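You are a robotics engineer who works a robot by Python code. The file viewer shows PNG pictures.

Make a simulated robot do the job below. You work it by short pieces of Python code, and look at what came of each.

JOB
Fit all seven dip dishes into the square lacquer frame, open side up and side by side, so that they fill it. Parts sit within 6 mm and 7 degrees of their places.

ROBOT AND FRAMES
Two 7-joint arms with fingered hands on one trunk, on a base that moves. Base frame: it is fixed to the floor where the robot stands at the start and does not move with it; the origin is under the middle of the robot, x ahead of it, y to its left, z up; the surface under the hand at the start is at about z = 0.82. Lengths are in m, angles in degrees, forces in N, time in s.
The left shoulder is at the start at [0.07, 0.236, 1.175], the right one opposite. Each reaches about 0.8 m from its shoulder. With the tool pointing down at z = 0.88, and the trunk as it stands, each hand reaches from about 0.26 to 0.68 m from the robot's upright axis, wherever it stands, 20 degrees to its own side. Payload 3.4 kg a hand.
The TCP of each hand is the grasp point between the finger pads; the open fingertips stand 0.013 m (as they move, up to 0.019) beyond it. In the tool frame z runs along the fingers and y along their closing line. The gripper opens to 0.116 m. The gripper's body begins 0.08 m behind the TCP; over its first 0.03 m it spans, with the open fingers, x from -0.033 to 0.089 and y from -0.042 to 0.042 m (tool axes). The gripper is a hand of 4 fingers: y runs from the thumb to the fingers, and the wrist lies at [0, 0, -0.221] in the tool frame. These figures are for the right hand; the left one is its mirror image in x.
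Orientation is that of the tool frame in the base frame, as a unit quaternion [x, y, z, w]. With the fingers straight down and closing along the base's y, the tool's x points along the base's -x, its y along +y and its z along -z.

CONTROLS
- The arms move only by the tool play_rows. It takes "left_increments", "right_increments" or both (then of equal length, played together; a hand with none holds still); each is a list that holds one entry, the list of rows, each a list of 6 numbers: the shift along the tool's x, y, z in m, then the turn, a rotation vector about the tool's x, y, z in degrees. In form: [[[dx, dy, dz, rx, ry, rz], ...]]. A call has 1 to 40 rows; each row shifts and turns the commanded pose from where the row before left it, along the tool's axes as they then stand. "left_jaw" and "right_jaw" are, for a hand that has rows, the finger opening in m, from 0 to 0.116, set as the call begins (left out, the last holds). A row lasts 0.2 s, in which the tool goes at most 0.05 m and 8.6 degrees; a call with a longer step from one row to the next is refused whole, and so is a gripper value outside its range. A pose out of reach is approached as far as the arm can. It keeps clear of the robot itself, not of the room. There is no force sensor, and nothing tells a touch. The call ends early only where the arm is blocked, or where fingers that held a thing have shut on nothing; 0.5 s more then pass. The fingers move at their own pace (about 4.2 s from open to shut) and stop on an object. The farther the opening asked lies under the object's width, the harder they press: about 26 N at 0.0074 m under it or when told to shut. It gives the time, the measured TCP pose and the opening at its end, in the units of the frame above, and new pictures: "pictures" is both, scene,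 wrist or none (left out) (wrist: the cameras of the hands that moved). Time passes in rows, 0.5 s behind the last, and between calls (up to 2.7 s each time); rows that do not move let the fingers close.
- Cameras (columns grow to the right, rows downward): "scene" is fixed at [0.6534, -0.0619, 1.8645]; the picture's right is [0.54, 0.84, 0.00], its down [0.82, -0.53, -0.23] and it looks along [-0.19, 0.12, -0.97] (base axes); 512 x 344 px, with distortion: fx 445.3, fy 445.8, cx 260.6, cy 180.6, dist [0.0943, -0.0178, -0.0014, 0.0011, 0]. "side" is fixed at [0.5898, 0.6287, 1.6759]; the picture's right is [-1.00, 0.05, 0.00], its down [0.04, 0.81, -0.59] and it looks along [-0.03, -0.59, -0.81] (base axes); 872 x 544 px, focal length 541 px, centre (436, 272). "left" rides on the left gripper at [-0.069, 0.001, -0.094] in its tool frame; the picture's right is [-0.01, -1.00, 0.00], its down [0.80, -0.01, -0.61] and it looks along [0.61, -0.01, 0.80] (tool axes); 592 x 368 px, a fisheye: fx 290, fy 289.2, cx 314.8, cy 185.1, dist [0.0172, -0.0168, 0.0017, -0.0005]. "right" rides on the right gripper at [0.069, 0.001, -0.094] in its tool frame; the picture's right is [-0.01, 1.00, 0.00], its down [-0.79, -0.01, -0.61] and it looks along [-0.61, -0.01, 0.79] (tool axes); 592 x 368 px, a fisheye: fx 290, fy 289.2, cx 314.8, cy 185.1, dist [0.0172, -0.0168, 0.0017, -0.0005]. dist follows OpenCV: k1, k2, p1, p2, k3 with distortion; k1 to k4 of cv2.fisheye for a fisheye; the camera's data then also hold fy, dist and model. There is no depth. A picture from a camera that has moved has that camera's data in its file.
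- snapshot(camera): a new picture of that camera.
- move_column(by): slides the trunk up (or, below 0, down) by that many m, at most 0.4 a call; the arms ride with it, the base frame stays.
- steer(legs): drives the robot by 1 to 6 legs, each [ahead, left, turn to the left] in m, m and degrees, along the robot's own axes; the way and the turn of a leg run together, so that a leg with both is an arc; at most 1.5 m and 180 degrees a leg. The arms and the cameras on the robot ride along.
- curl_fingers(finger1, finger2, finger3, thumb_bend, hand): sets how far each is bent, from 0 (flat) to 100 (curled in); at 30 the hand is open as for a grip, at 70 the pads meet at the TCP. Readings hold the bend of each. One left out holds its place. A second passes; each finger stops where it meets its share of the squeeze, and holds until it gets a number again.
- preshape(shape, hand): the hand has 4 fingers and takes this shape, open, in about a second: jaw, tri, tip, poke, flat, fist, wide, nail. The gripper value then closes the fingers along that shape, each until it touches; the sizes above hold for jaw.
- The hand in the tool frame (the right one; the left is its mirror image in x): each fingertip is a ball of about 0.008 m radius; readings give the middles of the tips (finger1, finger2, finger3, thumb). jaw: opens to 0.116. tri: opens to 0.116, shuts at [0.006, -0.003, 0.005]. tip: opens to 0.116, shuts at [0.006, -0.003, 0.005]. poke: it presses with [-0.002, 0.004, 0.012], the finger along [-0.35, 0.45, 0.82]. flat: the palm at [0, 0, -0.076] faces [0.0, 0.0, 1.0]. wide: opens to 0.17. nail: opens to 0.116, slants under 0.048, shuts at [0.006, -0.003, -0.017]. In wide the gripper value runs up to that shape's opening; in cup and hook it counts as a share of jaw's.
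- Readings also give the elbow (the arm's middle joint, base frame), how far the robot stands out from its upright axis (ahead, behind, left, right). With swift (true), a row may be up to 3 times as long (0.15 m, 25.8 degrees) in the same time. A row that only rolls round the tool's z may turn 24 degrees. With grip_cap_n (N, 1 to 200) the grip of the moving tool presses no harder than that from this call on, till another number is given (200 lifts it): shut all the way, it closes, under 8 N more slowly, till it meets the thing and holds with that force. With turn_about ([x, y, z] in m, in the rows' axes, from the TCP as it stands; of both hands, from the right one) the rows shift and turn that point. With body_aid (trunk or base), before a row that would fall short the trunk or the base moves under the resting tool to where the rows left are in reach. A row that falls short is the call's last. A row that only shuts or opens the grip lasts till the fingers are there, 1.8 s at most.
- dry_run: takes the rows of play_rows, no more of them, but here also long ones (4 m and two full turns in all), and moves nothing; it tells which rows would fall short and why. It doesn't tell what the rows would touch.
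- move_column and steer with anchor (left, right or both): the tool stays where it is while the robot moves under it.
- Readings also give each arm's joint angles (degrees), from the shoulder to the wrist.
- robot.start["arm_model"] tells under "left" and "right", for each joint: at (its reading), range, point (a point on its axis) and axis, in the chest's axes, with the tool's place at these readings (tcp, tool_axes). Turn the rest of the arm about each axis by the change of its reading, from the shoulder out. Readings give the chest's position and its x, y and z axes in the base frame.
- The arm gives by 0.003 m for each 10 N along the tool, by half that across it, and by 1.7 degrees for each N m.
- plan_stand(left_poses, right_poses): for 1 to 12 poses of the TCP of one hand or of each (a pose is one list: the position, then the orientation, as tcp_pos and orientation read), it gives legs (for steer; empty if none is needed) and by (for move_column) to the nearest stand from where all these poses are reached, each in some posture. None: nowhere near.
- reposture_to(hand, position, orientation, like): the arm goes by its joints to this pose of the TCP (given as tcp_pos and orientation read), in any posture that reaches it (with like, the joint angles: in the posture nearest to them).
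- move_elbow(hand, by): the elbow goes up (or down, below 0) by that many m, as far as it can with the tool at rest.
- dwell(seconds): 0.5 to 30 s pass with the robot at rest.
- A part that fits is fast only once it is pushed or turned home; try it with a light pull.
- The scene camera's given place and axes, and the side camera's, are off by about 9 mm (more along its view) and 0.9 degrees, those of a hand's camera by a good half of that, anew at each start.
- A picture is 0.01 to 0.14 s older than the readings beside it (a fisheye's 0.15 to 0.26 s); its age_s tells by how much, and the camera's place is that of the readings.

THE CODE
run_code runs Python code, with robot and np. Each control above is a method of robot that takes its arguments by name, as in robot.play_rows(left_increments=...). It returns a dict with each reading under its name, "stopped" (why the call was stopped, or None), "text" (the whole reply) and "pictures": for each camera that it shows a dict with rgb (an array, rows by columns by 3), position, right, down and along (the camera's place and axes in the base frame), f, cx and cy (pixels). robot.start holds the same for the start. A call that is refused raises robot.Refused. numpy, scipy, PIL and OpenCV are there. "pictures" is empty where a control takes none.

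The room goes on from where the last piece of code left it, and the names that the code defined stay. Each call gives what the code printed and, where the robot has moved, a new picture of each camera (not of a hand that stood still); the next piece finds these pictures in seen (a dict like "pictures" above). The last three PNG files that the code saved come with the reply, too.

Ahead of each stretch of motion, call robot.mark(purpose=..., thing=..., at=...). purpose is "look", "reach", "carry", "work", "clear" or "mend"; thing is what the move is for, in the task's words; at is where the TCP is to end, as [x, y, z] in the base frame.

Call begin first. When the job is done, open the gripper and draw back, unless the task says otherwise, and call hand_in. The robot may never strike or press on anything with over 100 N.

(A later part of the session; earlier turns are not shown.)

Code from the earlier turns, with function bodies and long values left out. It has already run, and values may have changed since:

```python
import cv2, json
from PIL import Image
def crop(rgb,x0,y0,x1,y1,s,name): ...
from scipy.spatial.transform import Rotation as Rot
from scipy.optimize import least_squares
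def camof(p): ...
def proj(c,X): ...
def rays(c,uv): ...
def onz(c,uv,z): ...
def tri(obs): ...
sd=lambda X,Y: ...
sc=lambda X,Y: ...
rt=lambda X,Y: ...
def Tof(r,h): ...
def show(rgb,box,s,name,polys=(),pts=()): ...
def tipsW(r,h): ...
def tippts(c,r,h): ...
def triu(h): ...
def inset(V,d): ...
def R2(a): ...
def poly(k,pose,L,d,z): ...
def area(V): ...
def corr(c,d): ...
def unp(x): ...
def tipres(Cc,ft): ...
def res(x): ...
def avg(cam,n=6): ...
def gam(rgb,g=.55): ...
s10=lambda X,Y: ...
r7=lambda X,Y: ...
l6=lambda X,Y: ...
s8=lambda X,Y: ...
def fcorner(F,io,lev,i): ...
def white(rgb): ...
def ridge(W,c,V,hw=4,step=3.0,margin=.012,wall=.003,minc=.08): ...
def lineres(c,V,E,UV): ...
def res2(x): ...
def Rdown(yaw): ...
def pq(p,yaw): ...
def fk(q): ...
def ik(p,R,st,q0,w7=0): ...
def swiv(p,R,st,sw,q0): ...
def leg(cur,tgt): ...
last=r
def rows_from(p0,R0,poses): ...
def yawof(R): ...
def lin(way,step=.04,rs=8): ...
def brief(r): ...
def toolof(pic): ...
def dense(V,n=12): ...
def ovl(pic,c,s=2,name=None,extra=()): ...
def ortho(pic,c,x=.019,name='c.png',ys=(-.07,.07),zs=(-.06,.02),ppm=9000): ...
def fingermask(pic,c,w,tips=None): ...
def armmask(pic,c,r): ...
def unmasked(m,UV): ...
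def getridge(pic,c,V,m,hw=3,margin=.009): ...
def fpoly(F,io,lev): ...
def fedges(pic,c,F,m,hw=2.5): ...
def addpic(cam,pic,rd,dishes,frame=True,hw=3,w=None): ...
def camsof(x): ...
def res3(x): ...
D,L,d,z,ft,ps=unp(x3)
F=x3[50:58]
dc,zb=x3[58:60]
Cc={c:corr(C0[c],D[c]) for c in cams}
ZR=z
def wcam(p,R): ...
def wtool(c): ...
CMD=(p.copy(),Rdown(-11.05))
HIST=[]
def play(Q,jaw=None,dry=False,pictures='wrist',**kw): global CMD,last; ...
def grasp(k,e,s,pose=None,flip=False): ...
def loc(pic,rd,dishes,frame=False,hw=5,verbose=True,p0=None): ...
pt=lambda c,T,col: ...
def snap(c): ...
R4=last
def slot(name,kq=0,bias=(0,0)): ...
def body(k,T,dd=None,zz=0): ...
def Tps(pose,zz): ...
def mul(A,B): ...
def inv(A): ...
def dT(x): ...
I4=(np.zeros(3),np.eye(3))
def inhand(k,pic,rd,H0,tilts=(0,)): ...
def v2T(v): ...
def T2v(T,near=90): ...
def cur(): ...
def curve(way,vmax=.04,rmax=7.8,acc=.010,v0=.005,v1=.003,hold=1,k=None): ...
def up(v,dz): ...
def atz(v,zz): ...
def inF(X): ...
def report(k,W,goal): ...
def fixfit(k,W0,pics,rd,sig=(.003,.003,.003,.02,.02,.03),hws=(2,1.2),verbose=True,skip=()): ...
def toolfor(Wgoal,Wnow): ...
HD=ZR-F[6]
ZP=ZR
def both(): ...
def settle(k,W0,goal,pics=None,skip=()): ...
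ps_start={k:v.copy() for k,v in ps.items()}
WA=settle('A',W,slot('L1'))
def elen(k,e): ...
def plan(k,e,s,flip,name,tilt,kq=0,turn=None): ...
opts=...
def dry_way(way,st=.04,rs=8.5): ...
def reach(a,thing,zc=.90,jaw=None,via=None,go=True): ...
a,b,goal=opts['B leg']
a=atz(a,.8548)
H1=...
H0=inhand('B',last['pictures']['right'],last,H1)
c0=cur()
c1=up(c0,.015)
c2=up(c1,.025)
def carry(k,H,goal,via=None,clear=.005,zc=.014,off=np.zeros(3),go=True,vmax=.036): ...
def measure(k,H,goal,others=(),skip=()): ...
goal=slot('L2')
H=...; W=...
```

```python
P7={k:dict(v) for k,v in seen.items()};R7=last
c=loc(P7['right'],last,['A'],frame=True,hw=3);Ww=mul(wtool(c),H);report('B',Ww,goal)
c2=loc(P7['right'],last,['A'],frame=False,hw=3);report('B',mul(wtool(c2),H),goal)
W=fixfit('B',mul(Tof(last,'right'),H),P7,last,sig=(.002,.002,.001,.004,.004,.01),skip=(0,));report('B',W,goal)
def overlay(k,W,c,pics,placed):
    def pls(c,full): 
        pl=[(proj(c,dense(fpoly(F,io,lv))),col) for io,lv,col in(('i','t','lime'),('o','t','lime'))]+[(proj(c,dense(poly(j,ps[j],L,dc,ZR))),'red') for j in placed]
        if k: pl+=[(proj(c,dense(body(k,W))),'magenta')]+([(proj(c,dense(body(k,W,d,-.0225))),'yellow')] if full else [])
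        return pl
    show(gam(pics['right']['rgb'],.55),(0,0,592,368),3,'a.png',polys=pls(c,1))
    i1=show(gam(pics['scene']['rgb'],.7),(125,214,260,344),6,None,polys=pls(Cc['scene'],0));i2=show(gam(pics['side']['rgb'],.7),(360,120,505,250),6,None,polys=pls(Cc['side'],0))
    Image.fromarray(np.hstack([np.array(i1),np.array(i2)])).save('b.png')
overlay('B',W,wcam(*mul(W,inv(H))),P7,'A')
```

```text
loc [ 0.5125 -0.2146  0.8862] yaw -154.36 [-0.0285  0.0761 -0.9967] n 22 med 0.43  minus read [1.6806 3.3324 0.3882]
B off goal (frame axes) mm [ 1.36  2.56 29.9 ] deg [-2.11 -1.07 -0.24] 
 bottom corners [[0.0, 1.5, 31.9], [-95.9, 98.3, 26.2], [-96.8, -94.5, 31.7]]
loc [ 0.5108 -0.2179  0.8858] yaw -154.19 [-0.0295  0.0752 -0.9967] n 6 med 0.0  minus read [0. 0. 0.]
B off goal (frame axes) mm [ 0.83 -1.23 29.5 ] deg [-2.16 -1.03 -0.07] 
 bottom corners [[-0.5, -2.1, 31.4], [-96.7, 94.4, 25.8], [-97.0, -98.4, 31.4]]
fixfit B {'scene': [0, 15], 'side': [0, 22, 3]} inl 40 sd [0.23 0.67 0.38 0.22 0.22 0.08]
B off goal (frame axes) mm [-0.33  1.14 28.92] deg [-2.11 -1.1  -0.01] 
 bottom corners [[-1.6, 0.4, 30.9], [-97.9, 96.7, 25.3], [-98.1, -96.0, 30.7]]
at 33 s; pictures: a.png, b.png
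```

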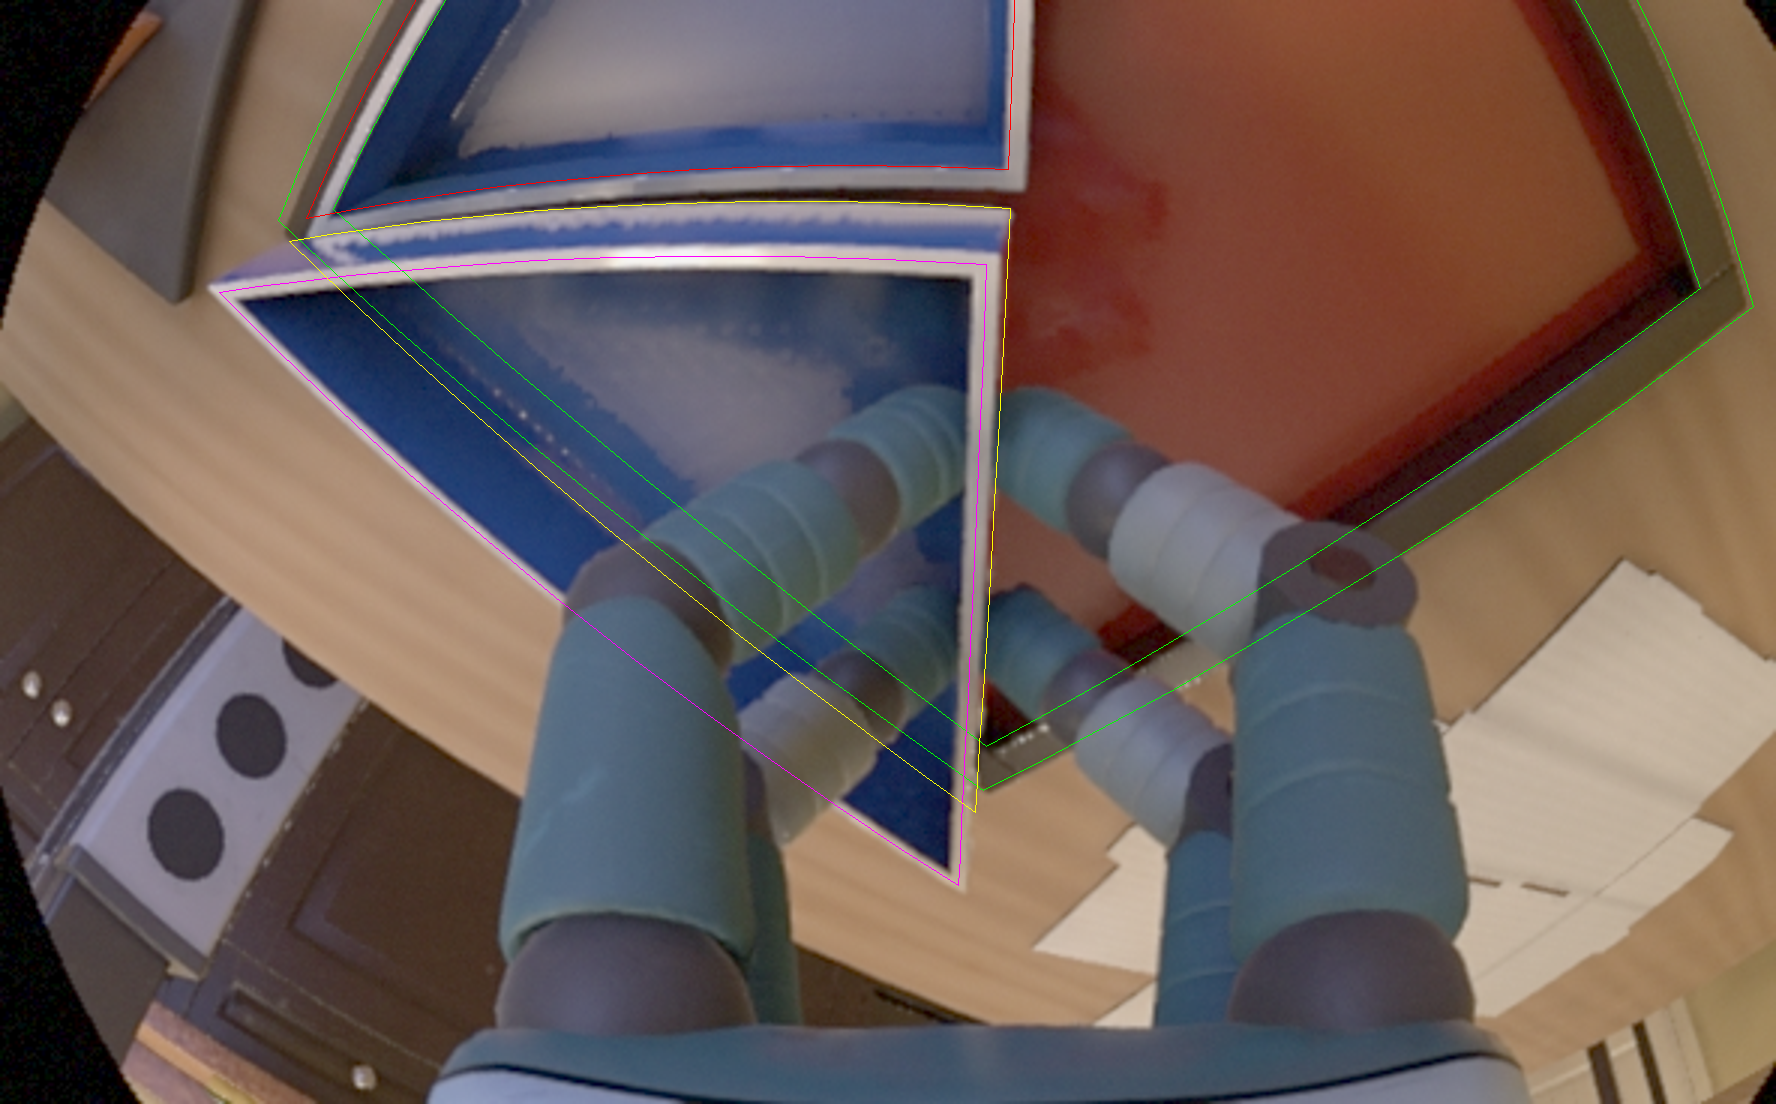

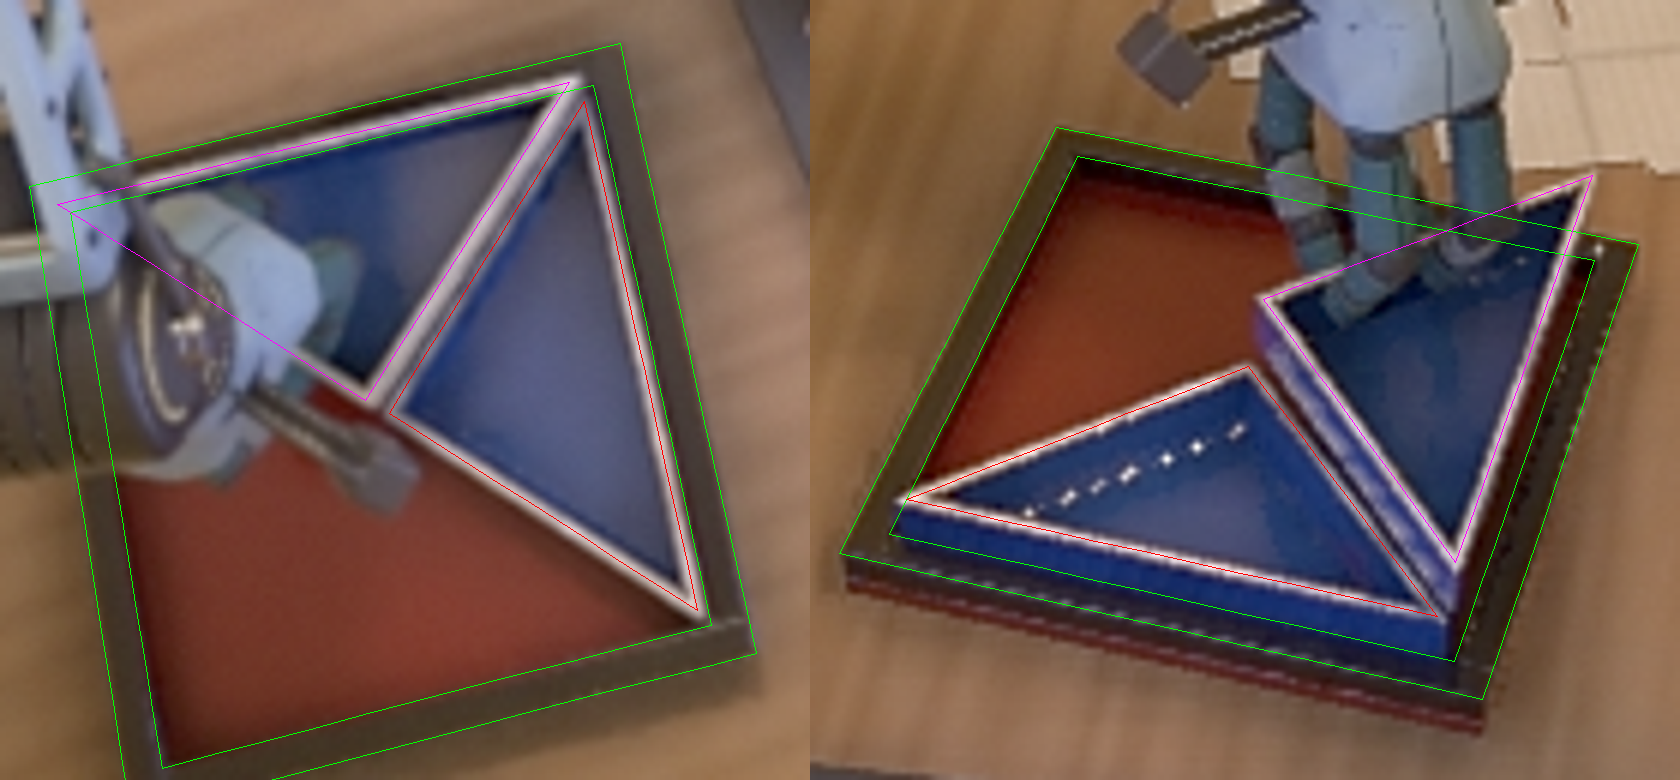

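```python
def joint(k,H,pics,rd,placed,T0=None,hws=((6,2),(3,1.2),(2,1)),skip={},others=(),frame=True,verbose=True):
    """tool pose (as the hand camera sees it) and held-dish pose from all cameras"""
    T0=T0 or Tof(rd,'right');x=np.zeros(12)
    ms={cm:armmask(pics[cm],Cc[cm],rd) for cm in('scene','side')};pw=pics['right'];mw=fingermask(pw,corr(camof(pw),D['right']),0,rd['right_fingertips'])
    Tx=lambda x:(T0[0]+x[:3],Rot.from_rotvec(x[3:6]).as_matrix()@T0[1]);Hx=lambda x:mul(dT(x[6:]),H);cI=wcam(*I4)
    mh=mw.astype(np.uint8);hull=cv2.convexHull(np.round(proj(cI,np.vstack([dense(body(k,H,d)),dense(body(k,H,d,-.023))]))).astype(np.int32));cv2.fillConvexPoly(mh,hull,1);mh=mh>0
    oh=getridge(pw,cI,body(k,H),mw,2,margin=.006)
    for hw_,hf in hws:
        c=wcam(*Tx(x));W=mul(Tx(x),Hx(x));ob=[];nm=[]
        for j in list(placed)+list(others):
            V=poly(j,ps[j],L,dc,ZR);o=getridge(pw,c,V,mh,hw_,margin=.006)
            if o: ob.append((V,o,.4));nm.append(j)
        if frame:
            for kk,o in fedges(pw,c,F,mh,min(hw_,3)).items():
                if kk!=('i','f'): ob.append((fpoly(F,*kk),o,1.));nm.append(kk)
        of={cm:getridge(pics[cm],Cc[cm],body(k,W),ms[cm],hf) for cm in ms};of={a:(b[0][~np.isin(b[0],skip.get(a,()))],b[1][~np.isin(b[0],skip.get(a,()))]) for a,b in of.items() if b};of={a:b for a,b in of.items() if len(b[0])}
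        def parts(x):
            c=wcam(*Tx(x));W=mul(Tx(x),Hx(x))
            return [x/np.r_[[.003]*3,[.005]*3,[.003]*3,[.03]*3],lineres(cI,body(k,Hx(x)),*oh)/.25]+[lineres(c,V,*o)/w for V,o,w in ob]+[lineres(Cc[cm],body(k,W),*o)/.2 for cm,o in of.items()]
        s=least_squares(lambda x:np.concatenate(parts(x)),x,x_scale=.001,loss='soft_l1');x=s.x
    s=least_squares(lambda x:np.concatenate(parts(x)),x,x_scale=.001,loss='cauchy',f_scale=1.5);x=s.x
    if verbose:
        Es=[oh[0]]+[o[0] for _,o,_ in ob]+[o[0] for o in of.values()]
        print('joint dT mm',(x[:3]*1e3).round(2),'deg',np.degrees(x[3:6]).round(2),'sd',(np.sqrt(np.diag(np.linalg.pinv(s.jac.T@s.jac)))[:3]*1e3).round(2))
        print('  ',{str(n):{int(e):(int((E==e).sum()),round(float(np.median(r_[E==e])),1)) for e in set(E)} for n,E,r_ in zip(['held']+nm+list(of),Es,parts(x)[1:])})
    return Tx(x),Hx(x),mul(Tx(x),Hx(x))
p,R=Tof(last,'right')
T,Hj,W=joint('B',H,P7,last,'A',T0=(p+[.001,.004,.001],R),skip={'scene':(0,)});report('B',W,goal)
overlay('B',W,wcam(*T),P7,'A')
# hand-eye check: vision tool minus reading, in tool axes
print('B place',R.T@(T[0]-p)*1e3,Rot.from_matrix(R.T@T[1]).as_rotvec(degrees=True))
psA=ps['A'].copy();ps['A']=ps_start['A']
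for rd,ds in((R4,'AB'),(HIST[6][1],'BGP')):
    c=loc(rd['pictures']['right'],rd,list(ds),hw=7,verbose=False);p1,R1_=wtool(c);p,R=Tof(rd,'right');print(ds,yawof(R),R.T@(p1-p)*1e3,Rot.from_matrix(R.T@R1_).as_rotvec(degrees=True))
ps['A']=psA
```

```text
joint dT mm [-0.44  0.18 -0.52] deg [ 0.24 -2.11  0.18] sd [0.13 0.12 0.27]
   {'held': {0: (24, 0.1), 1: (13, 0.1), 2: (4, 0.1)}, 'A': {0: (4, -0.3), 1: (6, -0.2), 2: (8, 1.1)}, "('o', 't')": {0: (3, 3.5), 1: (5, 0.9), 3: (5, 0.0)}, 'scene': {1: (15, -0.0)}, 'side': {0: (18, -0.4), 1: (22, 0.1), 2: (3, 3.3)}}
B off goal (frame axes) mm [-0.27  2.76 29.56] deg [-1.96 -3.15  0.1 ] 
 bottom corners [[-0.8, 2.5, 33.7], [-97.1, 98.7, 26.3], [-96.9, -94.1, 28.9]]
B place [ 2.325  -3.5514 -0.1782] [-0.7005  1.9855 -0.3427]
AB 33.82640354211458 [-0.7355  0.5471 -0.9459] [-0.1137 -0.0145 -0.0275]
BGP 125.99875794653266 [-1.4022 -2.6479 -0.3367] [-0.065  -0.0759 -0.0373]
at 33 s; pictures: a.png, b.png
```

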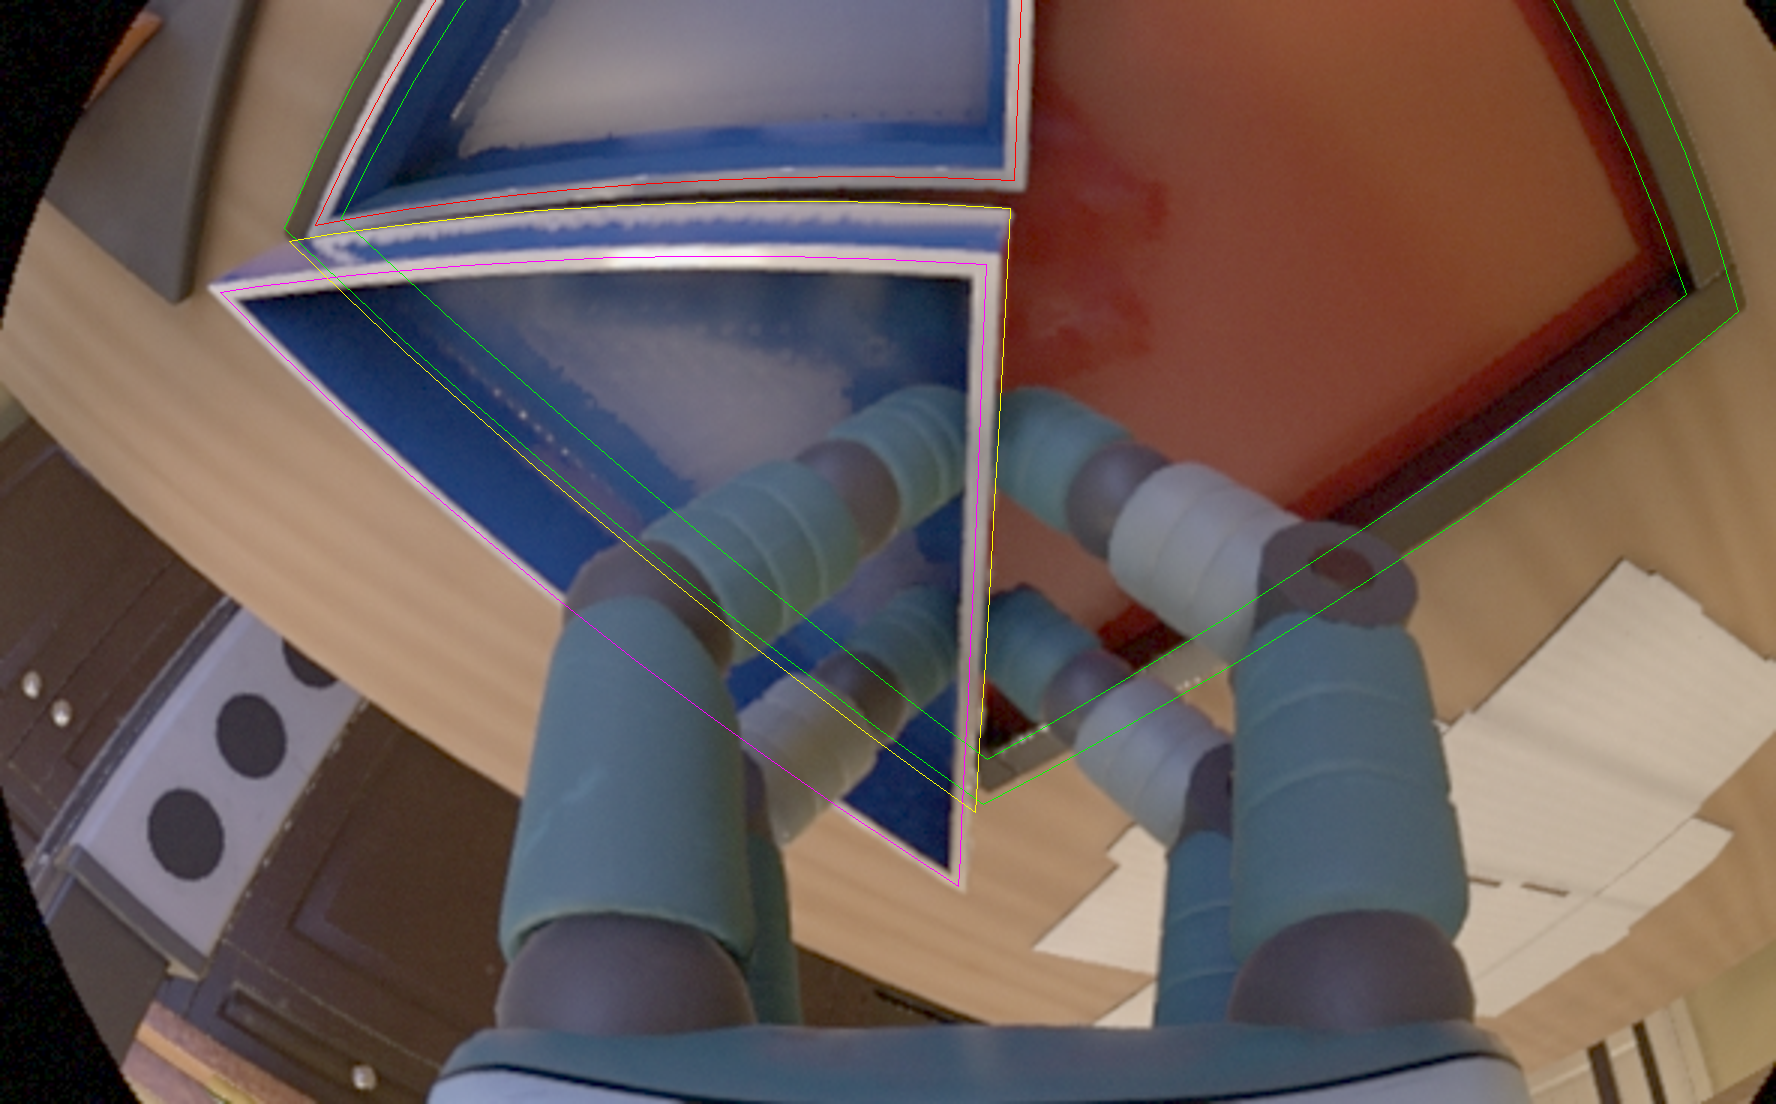

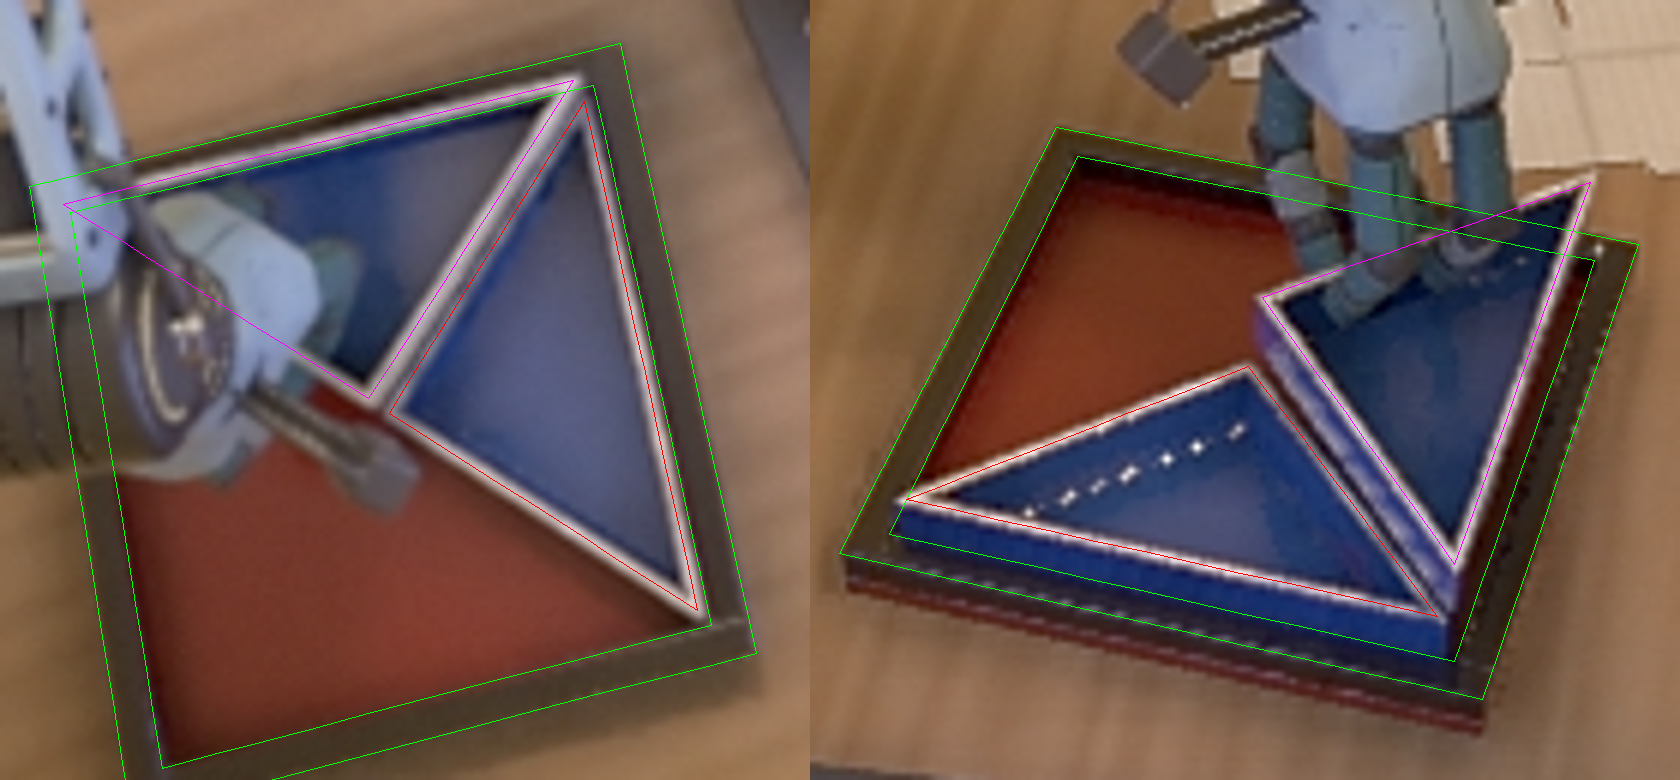

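```python
def getridge(pic,c,V,m,hw=3,margin=.009):
    o=ridge(white(pic['rgb']),c,V,hw=hw,margin=margin,minc=.025)
    o=[q for q in o if q[2]<np.hypot(q[3]*1.15,1.9)]
    if not o: return None
    E=np.array([q[0] for q in o]);UV=np.array([q[1] for q in o]);k=unmasked(m,UV)
    return (E[k],UV[k]) if k.sum()>3 else None
_fe=fedges
def fedges(pic,c,F,m,hw=2.5):
    g=np.clip(110/np.percentile(pic['rgb'][...,1],70),1,1.8);return _fe({'rgb':pic['rgb']*g*1.2},c,F,m,hw)
def rob(r,c=1.5): return np.sign(r)*c*np.sqrt(np.log1p((r/c)**2))
def joint(k,H,pics,rd,placed,T0=None,hws=((6,2),(3,1.2),(2,1)),skip={},others=(),frame=True,verbose=True):
    T0=T0 or Tof(rd,'right');x=np.zeros(12)
    ms={cm:armmask(pics[cm],Cc[cm],rd) for cm in('scene','side')};pw=pics['right'];mw=fingermask(pw,corr(camof(pw),D['right']),0,rd['right_fingertips'])
    Tx=lambda x:(T0[0]+x[:3],Rot.from_rotvec(x[3:6]).as_matrix()@T0[1]);Hx=lambda x:mul(dT(x[6:]),H);cI=wcam(*I4)
    mh=mw.astype(np.uint8);hull=cv2.convexHull(np.round(proj(cI,np.vstack([dense(body(k,H,d)),dense(body(k,H,d,-.023))]))).astype(np.int32));cv2.fillConvexPoly(mh,hull,1);mh=mh>0
    oh=getridge(pw,cI,body(k,H),mw,2,margin=.006)
    for hw_,hf in hws:
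        c=wcam(*Tx(x));W=mul(Tx(x),Hx(x));ob=[];nm=[];mf=mh.astype(np.uint8)
        for j in list(placed)+list(others):
            V=poly(j,ps[j],L,dc,ZR);o=getridge(pw,c,V,mh,hw_,margin=.006)
            if o: ob.append((V,o,.4));nm.append(j)
            for zz in(ZR,ZR-.008,ZR-.016): cv2.fillPoly(mf,[np.round(proj(c,dense(poly(j,ps[j],L,d,zz)))).astype(np.int32)],1)
        if frame:
            for kk,o in fedges(pw,c,F,mf>0,min(hw_,4)).items():
                if kk!=('i','f'): ob.append((fpoly(F,*kk),o,1.));nm.append(''.join(kk))
        of={cm:getridge(pics[cm],Cc[cm],body(k,W),ms[cm],hf) for cm in ms};of={a:(b[0][~np.isin(b[0],skip.get(a,()))],b[1][~np.isin(b[0],skip.get(a,()))]) for a,b in of.items() if b};of={a:b for a,b in of.items() if len(b[0])}
        def parts(x):
            c=wcam(*Tx(x));W=mul(Tx(x),Hx(x))
            return [lineres(cI,body(k,Hx(x)),*oh)/.25]+[lineres(c,V,*o)/w for V,o,w in ob]+[lineres(Cc[cm],body(k,W),*o)/.3 for cm,o in of.items()]
        for cc in(6,1.5):
            s=least_squares(lambda x:np.r_[x/np.r_[[.003]*3,[.002]*3,[.003]*3,[.03]*3],rob(np.concatenate(parts(x)),cc)],x,x_scale=.001);x=s.x
    if verbose:
        Es=[oh[0]]+[o[0] for _,o,_ in ob]+[o[0] for o in of.values()];p,R=Tof(rd,'right')
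        print('joint tool-read mm',((Tx(x)[0]-p)*1e3).round(2),'deg',np.degrees(x[3:6]).round(2),'sd',(np.sqrt(np.diag(np.linalg.pinv(s.jac.T@s.jac)))[:3]*1e3).round(2))
        print('  ',{str(n):{int(e):(int((E==e).sum()),round(float(np.median(r_[E==e])),1)) for e in set(E)} for n,E,r_ in zip(['held']+nm+list(of),Es,parts(x))})
    return Tx(x),Hx(x),mul(Tx(x),Hx(x))
p,R=Tof(last,'right');H=inhand('B',P7['right'],last,H)
T,Hj,W=joint('B',H,P7,last,'A',T0=(p+[.001,.004,.001],R),skip={'scene':(0,),'side':(0,)});report('B',W,goal)
overlay('B',W,wcam(*T),P7,'A')
```

```text
inhand d mm [-0.04 -0.01  0.09] deg [ 0.05 -0.03  0.02] inl 48 / 48 [24 13 11] sd [0.12 0.04 0.29 0.17 0.14 0.06]
joint tool-read mm [0.91 4.9  0.99] deg [-0.16 -0.23 -0.12] sd [0.1  0.14 0.17]
   {'held': {0: (24, 0.2), 1: (13, 0.3), 2: (11, 0.3)}, 'A': {0: (4, -2.3), 1: (6, -0.3), 2: (14, 0.1)}, 'ot': {0: (6, -0.4), 1: (5, 0.5), 3: (9, -0.1)}, 'scene': {1: (15, 0.3)}, 'side': {1: (22, 0.7), 2: (3, 0.6)}}
B off goal (frame axes) mm [-0.1   3.67 29.97] deg [-2.22 -0.95 -0.22] 
 bottom corners [[-1.5, 2.6, 31.9], [-97.4, 99.3, 26.1], [-98.2, -93.4, 32.0]]
at 33 s; pictures: a.png, b.png
```

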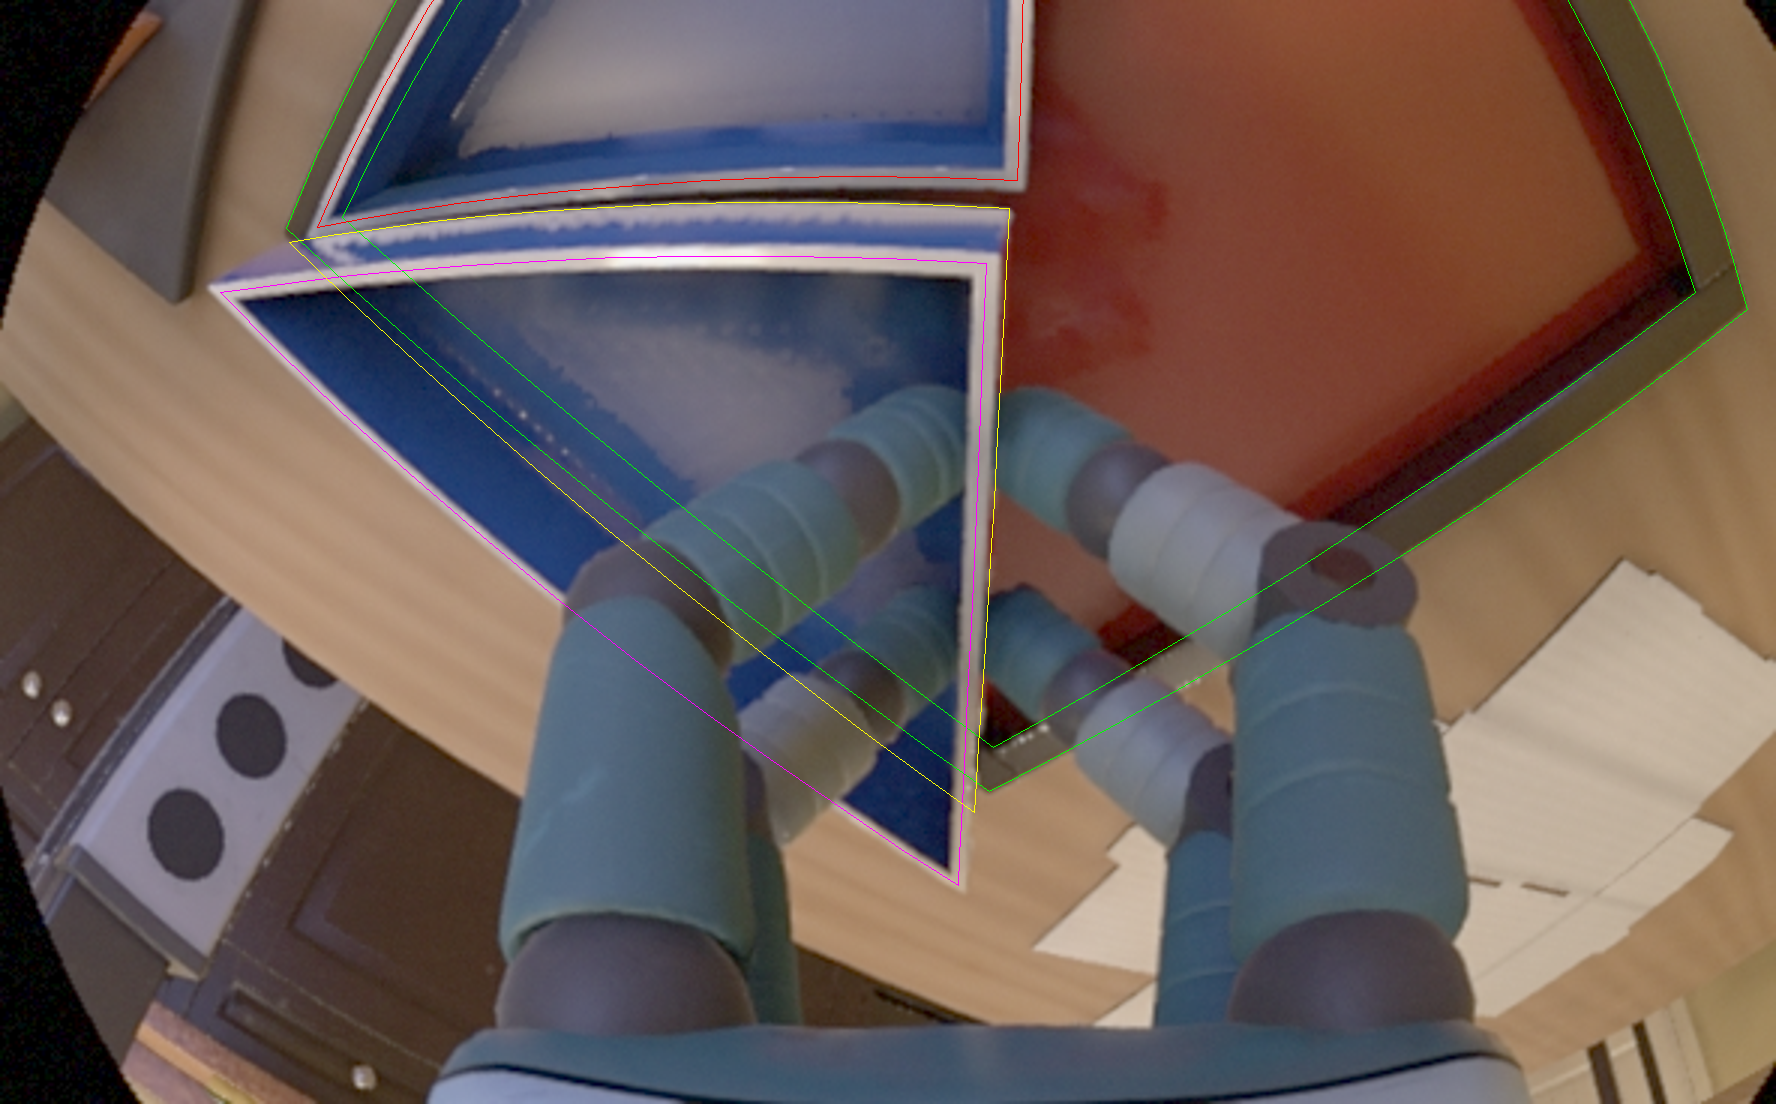

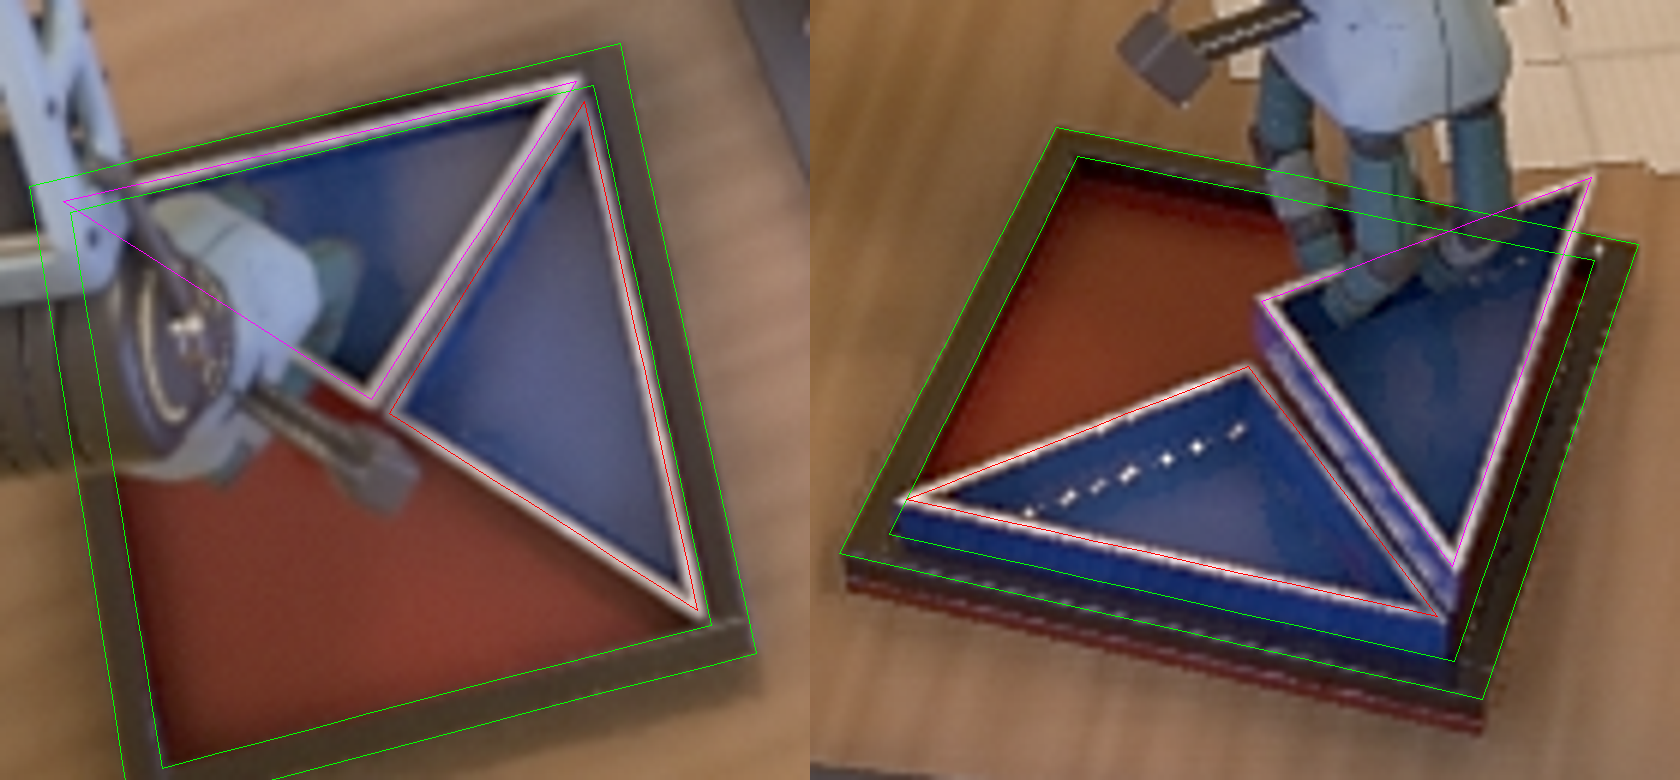

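```python
def lower(k,W,g1,g2,extra=.0004,z1=.029):
    v1=T2v(toolfor(Tps(g1,ZP+z1+.001),W));v1b=T2v(toolfor(Tps(g1,ZP+z1-.002),W));v1c=T2v(toolfor(Tps(g1,ZP+.006),W));v2=T2v(toolfor(Tps(g2,ZP-extra),W))
    Q=[v2T(v1)]+curve([v1,v1b,v1c,v2],vmax=.008,acc=.0025,v0=.0015,v1=.0015,hold=2)
    t=play(Q,dry=True);print(t,len(Q))
    if t=='every row is in reach': play(Q);return True
def allpics(): return {**both(),'right':last['pictures']['right']}
OFF=T[0]-Tof(last,'right')[0]
if lower('B',W,slot('L2',0,(.0004,-.0003)),slot('L2',0,(0,0))):
    pics=allpics();H=inhand('B',pics['right'],last,H,(0,-2,2));p,R=Tof(last,'right')
    T,Hj,W=joint('B',H,pics,last,'A',T0=(p+OFF,R),skip={'scene':(0,),'side':(0,)},hws=((3,1.5),(2,1)));report('B',W,goal)
```

```text
every row is in reach 9
stop None t 34.4 p [ 0.509  -0.2193  0.8545] yaw -153.80 z-axis [-0.0461  0.1102 -0.9928] w 0.0002 jaw bend [70.0, 70.0, 71.0, 70.0] 
 tips [[0.0189, 0.0085, 0.0043], [-0.0191, 0.007, 0.0039], [-0.0193, -0.0063, 0.0047], [0.0182, -0.0057, 0.0051]] 
 q [58.4, 141.9, -118.4, 88.3, -48.3, 52.6, -145.1] elbow [0.3185, -0.123, 1.2671] chest [0.0617, 0.2335, 1.1745]
 read-cmd mm [-0.1281 -0.0854  0.1456] deg [0.06 0.02 0.05] rows 9
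inhand d mm [ 0.03  0.   -0.09] deg [ 0.03  0.07 -0.01] inl 50 / 50 [24 13 13] sd [0.12 0.04 0.27 0.15 0.13 0.05]
joint tool-read mm [ 0.2   2.92 -0.02] deg [ 0.09 -0.04  0.03] sd [0.12 0.07 0.15]
   {'held': {0: (24, 0.0), 1: (13, 0.1), 2: (13, -0.0)}, 'A': {0: (4, 0.1), 1: (6, -0.1), 2: (7, -0.0)}, 'ot': {3: (9, 0.3)}, 'scene': {1: (15, -0.3)}, 'side': {1: (21, -0.1), 2: (4, -0.0)}}
B off goal (frame axes) mm [-1.28 -0.64  0.  ] deg [ 0.04 -0.22  0.34] 
 bottom corners [[-3.3, -0.2, 0.2], [-100.3, 95.6, 0.1], [-99.1, -97.2, -0.3]]
at 34 s; pictures: scene, right, side
```

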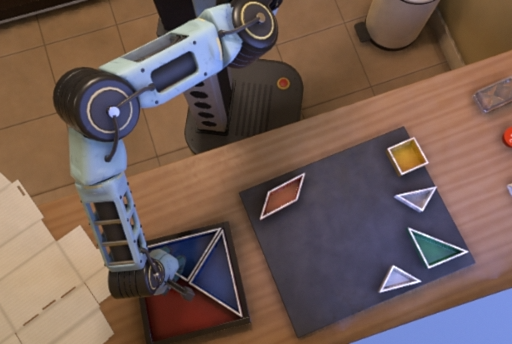

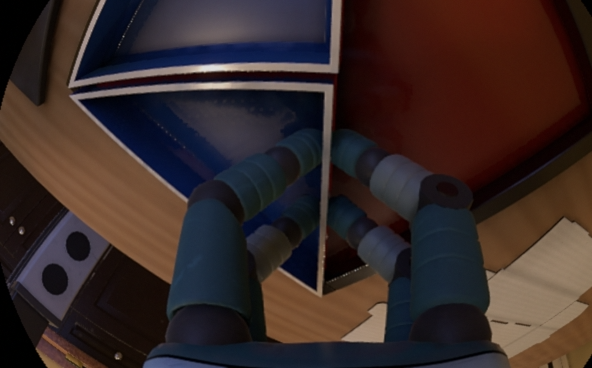

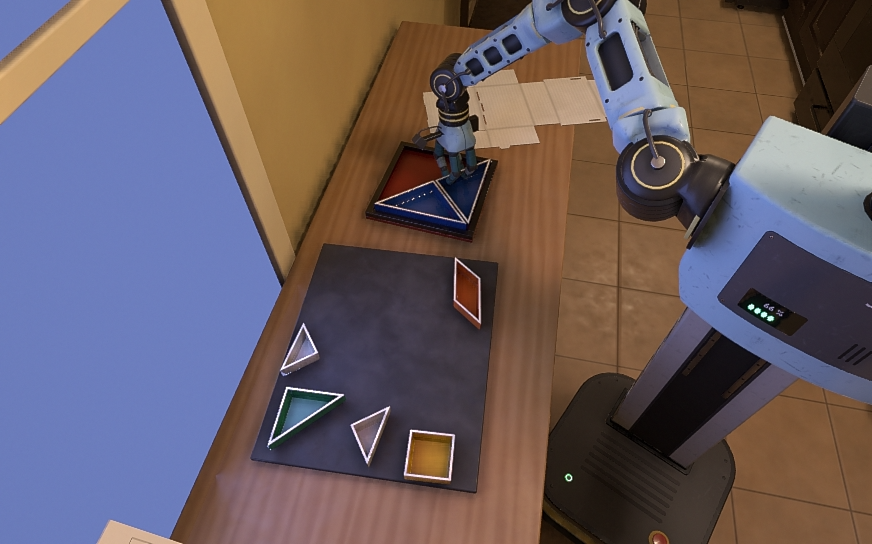

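```python
def release(thing,jaw=.015,n=4,zt=.888,ease=0):
    c0=cur();robot.mark(purpose='clear',thing=thing,at=[float(c0[0]),float(c0[1]),zt])
    c1=up(c0,ease);c2=atz(c0,zt);c2[4:]*=.7
    play([v2T(c1)]*n+curve([c1,c2],v0=.005,v1=.012,hold=0),jaw=jaw,pictures=None)
release('large blue triangular dip dish')
WB=settle('B',W,slot('L2'));WA=settle('A',WA,slot('L1'))
a,b,goal=plan('P',0,-.0315,False,'P',3,turn=-104);a=atz(a,.857);print(a,b)
reach(a,'orange parallelogram dip dish',via=[.63,-.08],go=False)
print(dry_way([cur(),[.6,-.08,.9,150],atz(a,.90),a,atz(a,.90),[.6,-.06,.9,50],[.57,-.2,.9,10],atz(b,.90),b],.05,12))
```

```text
stop None t 37.0 p [ 0.51   -0.2197  0.887 ] yaw -153.84 z-axis [-0.0346  0.0781 -0.9963] w 0.0159 jaw bend [65.0, 65.0, 65.0, 64.0] 
 tips [[0.0194, 0.0163, 0.0048], [-0.0188, 0.0159, 0.005], [-0.0183, -0.0164, 0.0052], [0.0197, -0.0158, 0.0048]] 
 q [53.7, 145.9, -113.4, 92.3, -48.4, 53.6, -143.6] elbow [0.3064, -0.1146, 1.2926] chest [0.0615, 0.2337, 1.1745]
 read-cmd mm [ 0.8719 -0.4854 -1.    ] deg [0.09 0.14 0.03] rows 7
fixfit B {'scene': [20, 15], 'side': [17, 21, 7]} inl 80 sd [0.07 0.17 0.24 0.16 0.29 0.07]
B off goal (frame axes) mm [-1.1  -0.98 -0.53] deg [ 0.06 -0.21  0.37] 
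 bottom corners [[-3.1, -0.5, -0.3], [-100.2, 95.3, -0.4], [-98.9, -97.5, -0.8]]
B off goal (frame axes) mm [-1.16 -0.9  -0.3 ] deg [ 0.   -0.    0.32] 
 bottom corners [[-3.3, -0.5, -0.3], [-100.2, 95.3, -0.3], [-99.1, -97.5, -0.3]]
fixfit A {'scene': [17, 24, 20], 'side': [19, 24, 17]} inl 121 sd [0.09 0.08 0.12 0.15 0.14 0.07]
A off goal (frame axes) mm [ 0.44 -0.22 -0.11] deg [ 0.26 -0.09  0.25] 
 bottom corners [[0.7, 2.0, -0.4], [96.7, 98.9, 0.0], [-96.1, 98.0, 0.1]]
A off goal (frame axes) mm [ 0.42 -0.2  -0.04] deg [ 0.01 -0.    0.25] 
 bottom corners [[0.7, 1.9, -0.1], [96.7, 98.7, -0.0], [-96.1, 97.9, -0.0]]
[ 0.5326  0.0704  0.857  84.4435  0.      0.    ] [  0.4935  -0.2806   0.8565 -19.8968  -3.       0.    ]
every row is in reach 20 []
(24, 'every row is in reach')
at 37 s; pictures: scene, right, side
```

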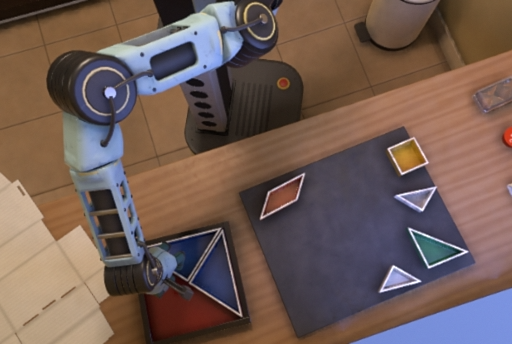

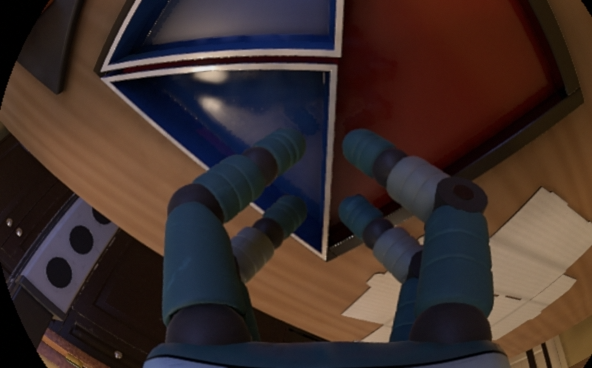

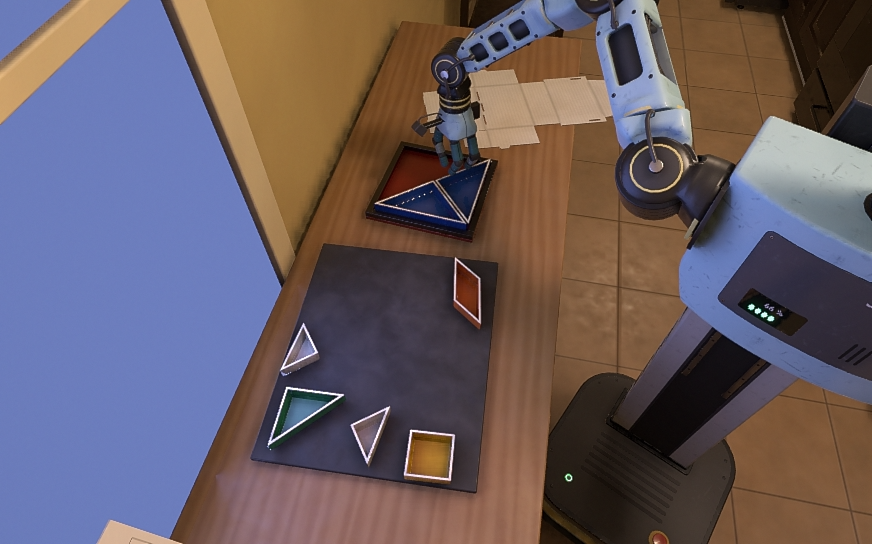

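```python
a[:2]-=[0,.0016]
def atgrasp(k):
    H0=mul(inv(CMD),Tps(ps[k],ZR));H1=inhand(k,last['pictures']['right'],last,H0)
    Tv=mul(Tps(ps[k],ZR),inv(H1));print('finger centre minus cmd mm',(Tv[0]+Tv[1]@[-.0007,.0016,0]-CMD[0])*1e3);print('rim in tool mm',(body(k,H1)*1e3).round(1).tolist());return H1
if reach(a,'orange parallelogram dip dish',via=[.62,-.08]): H1=atgrasp('P')
```

```text
every row is in reach 20 []
stop None t 41.6 p [0.5328 0.0694 0.8564] yaw 84.41 z-axis [-0.0015 -0.0013 -1.    ] w 0.0159 jaw bend [65.0, 65.0, 65.0, 64.0] 
 tips [[0.0194, 0.0163, 0.0048], [-0.0188, 0.0159, 0.005], [-0.0183, -0.0164, 0.0052], [0.0197, -0.0158, 0.0048]] 
 q [-5.2, 141.5, -63.4, 135.8, -58.8, 13.2, 44.2] elbow [0.4497, 0.035, 1.3722] chest [0.0632, 0.2352, 1.1749]
 read-cmd mm [ 0.1887  0.5843 -0.6   ] deg [-0.08  0.08 -0.03] rows 20
inhand d mm [ 0.64  1.41 -0.2 ] deg [-0.26  0.68 -0.1 ] inl 56 / 57 [24 16  0 17] sd [0.83 0.04 1.83 2.14 1.98 0.06]
finger centre minus cmd mm [-0.0595  1.3571 -0.1844]
rim in tool mm [[59.6, 1.5, -3.1], [-32.5, 1.6, -2.0], [-76.8, 46.1, -1.7], [15.3, 45.9, -2.8]]
at 42 s; pictures: scene, right, side
```

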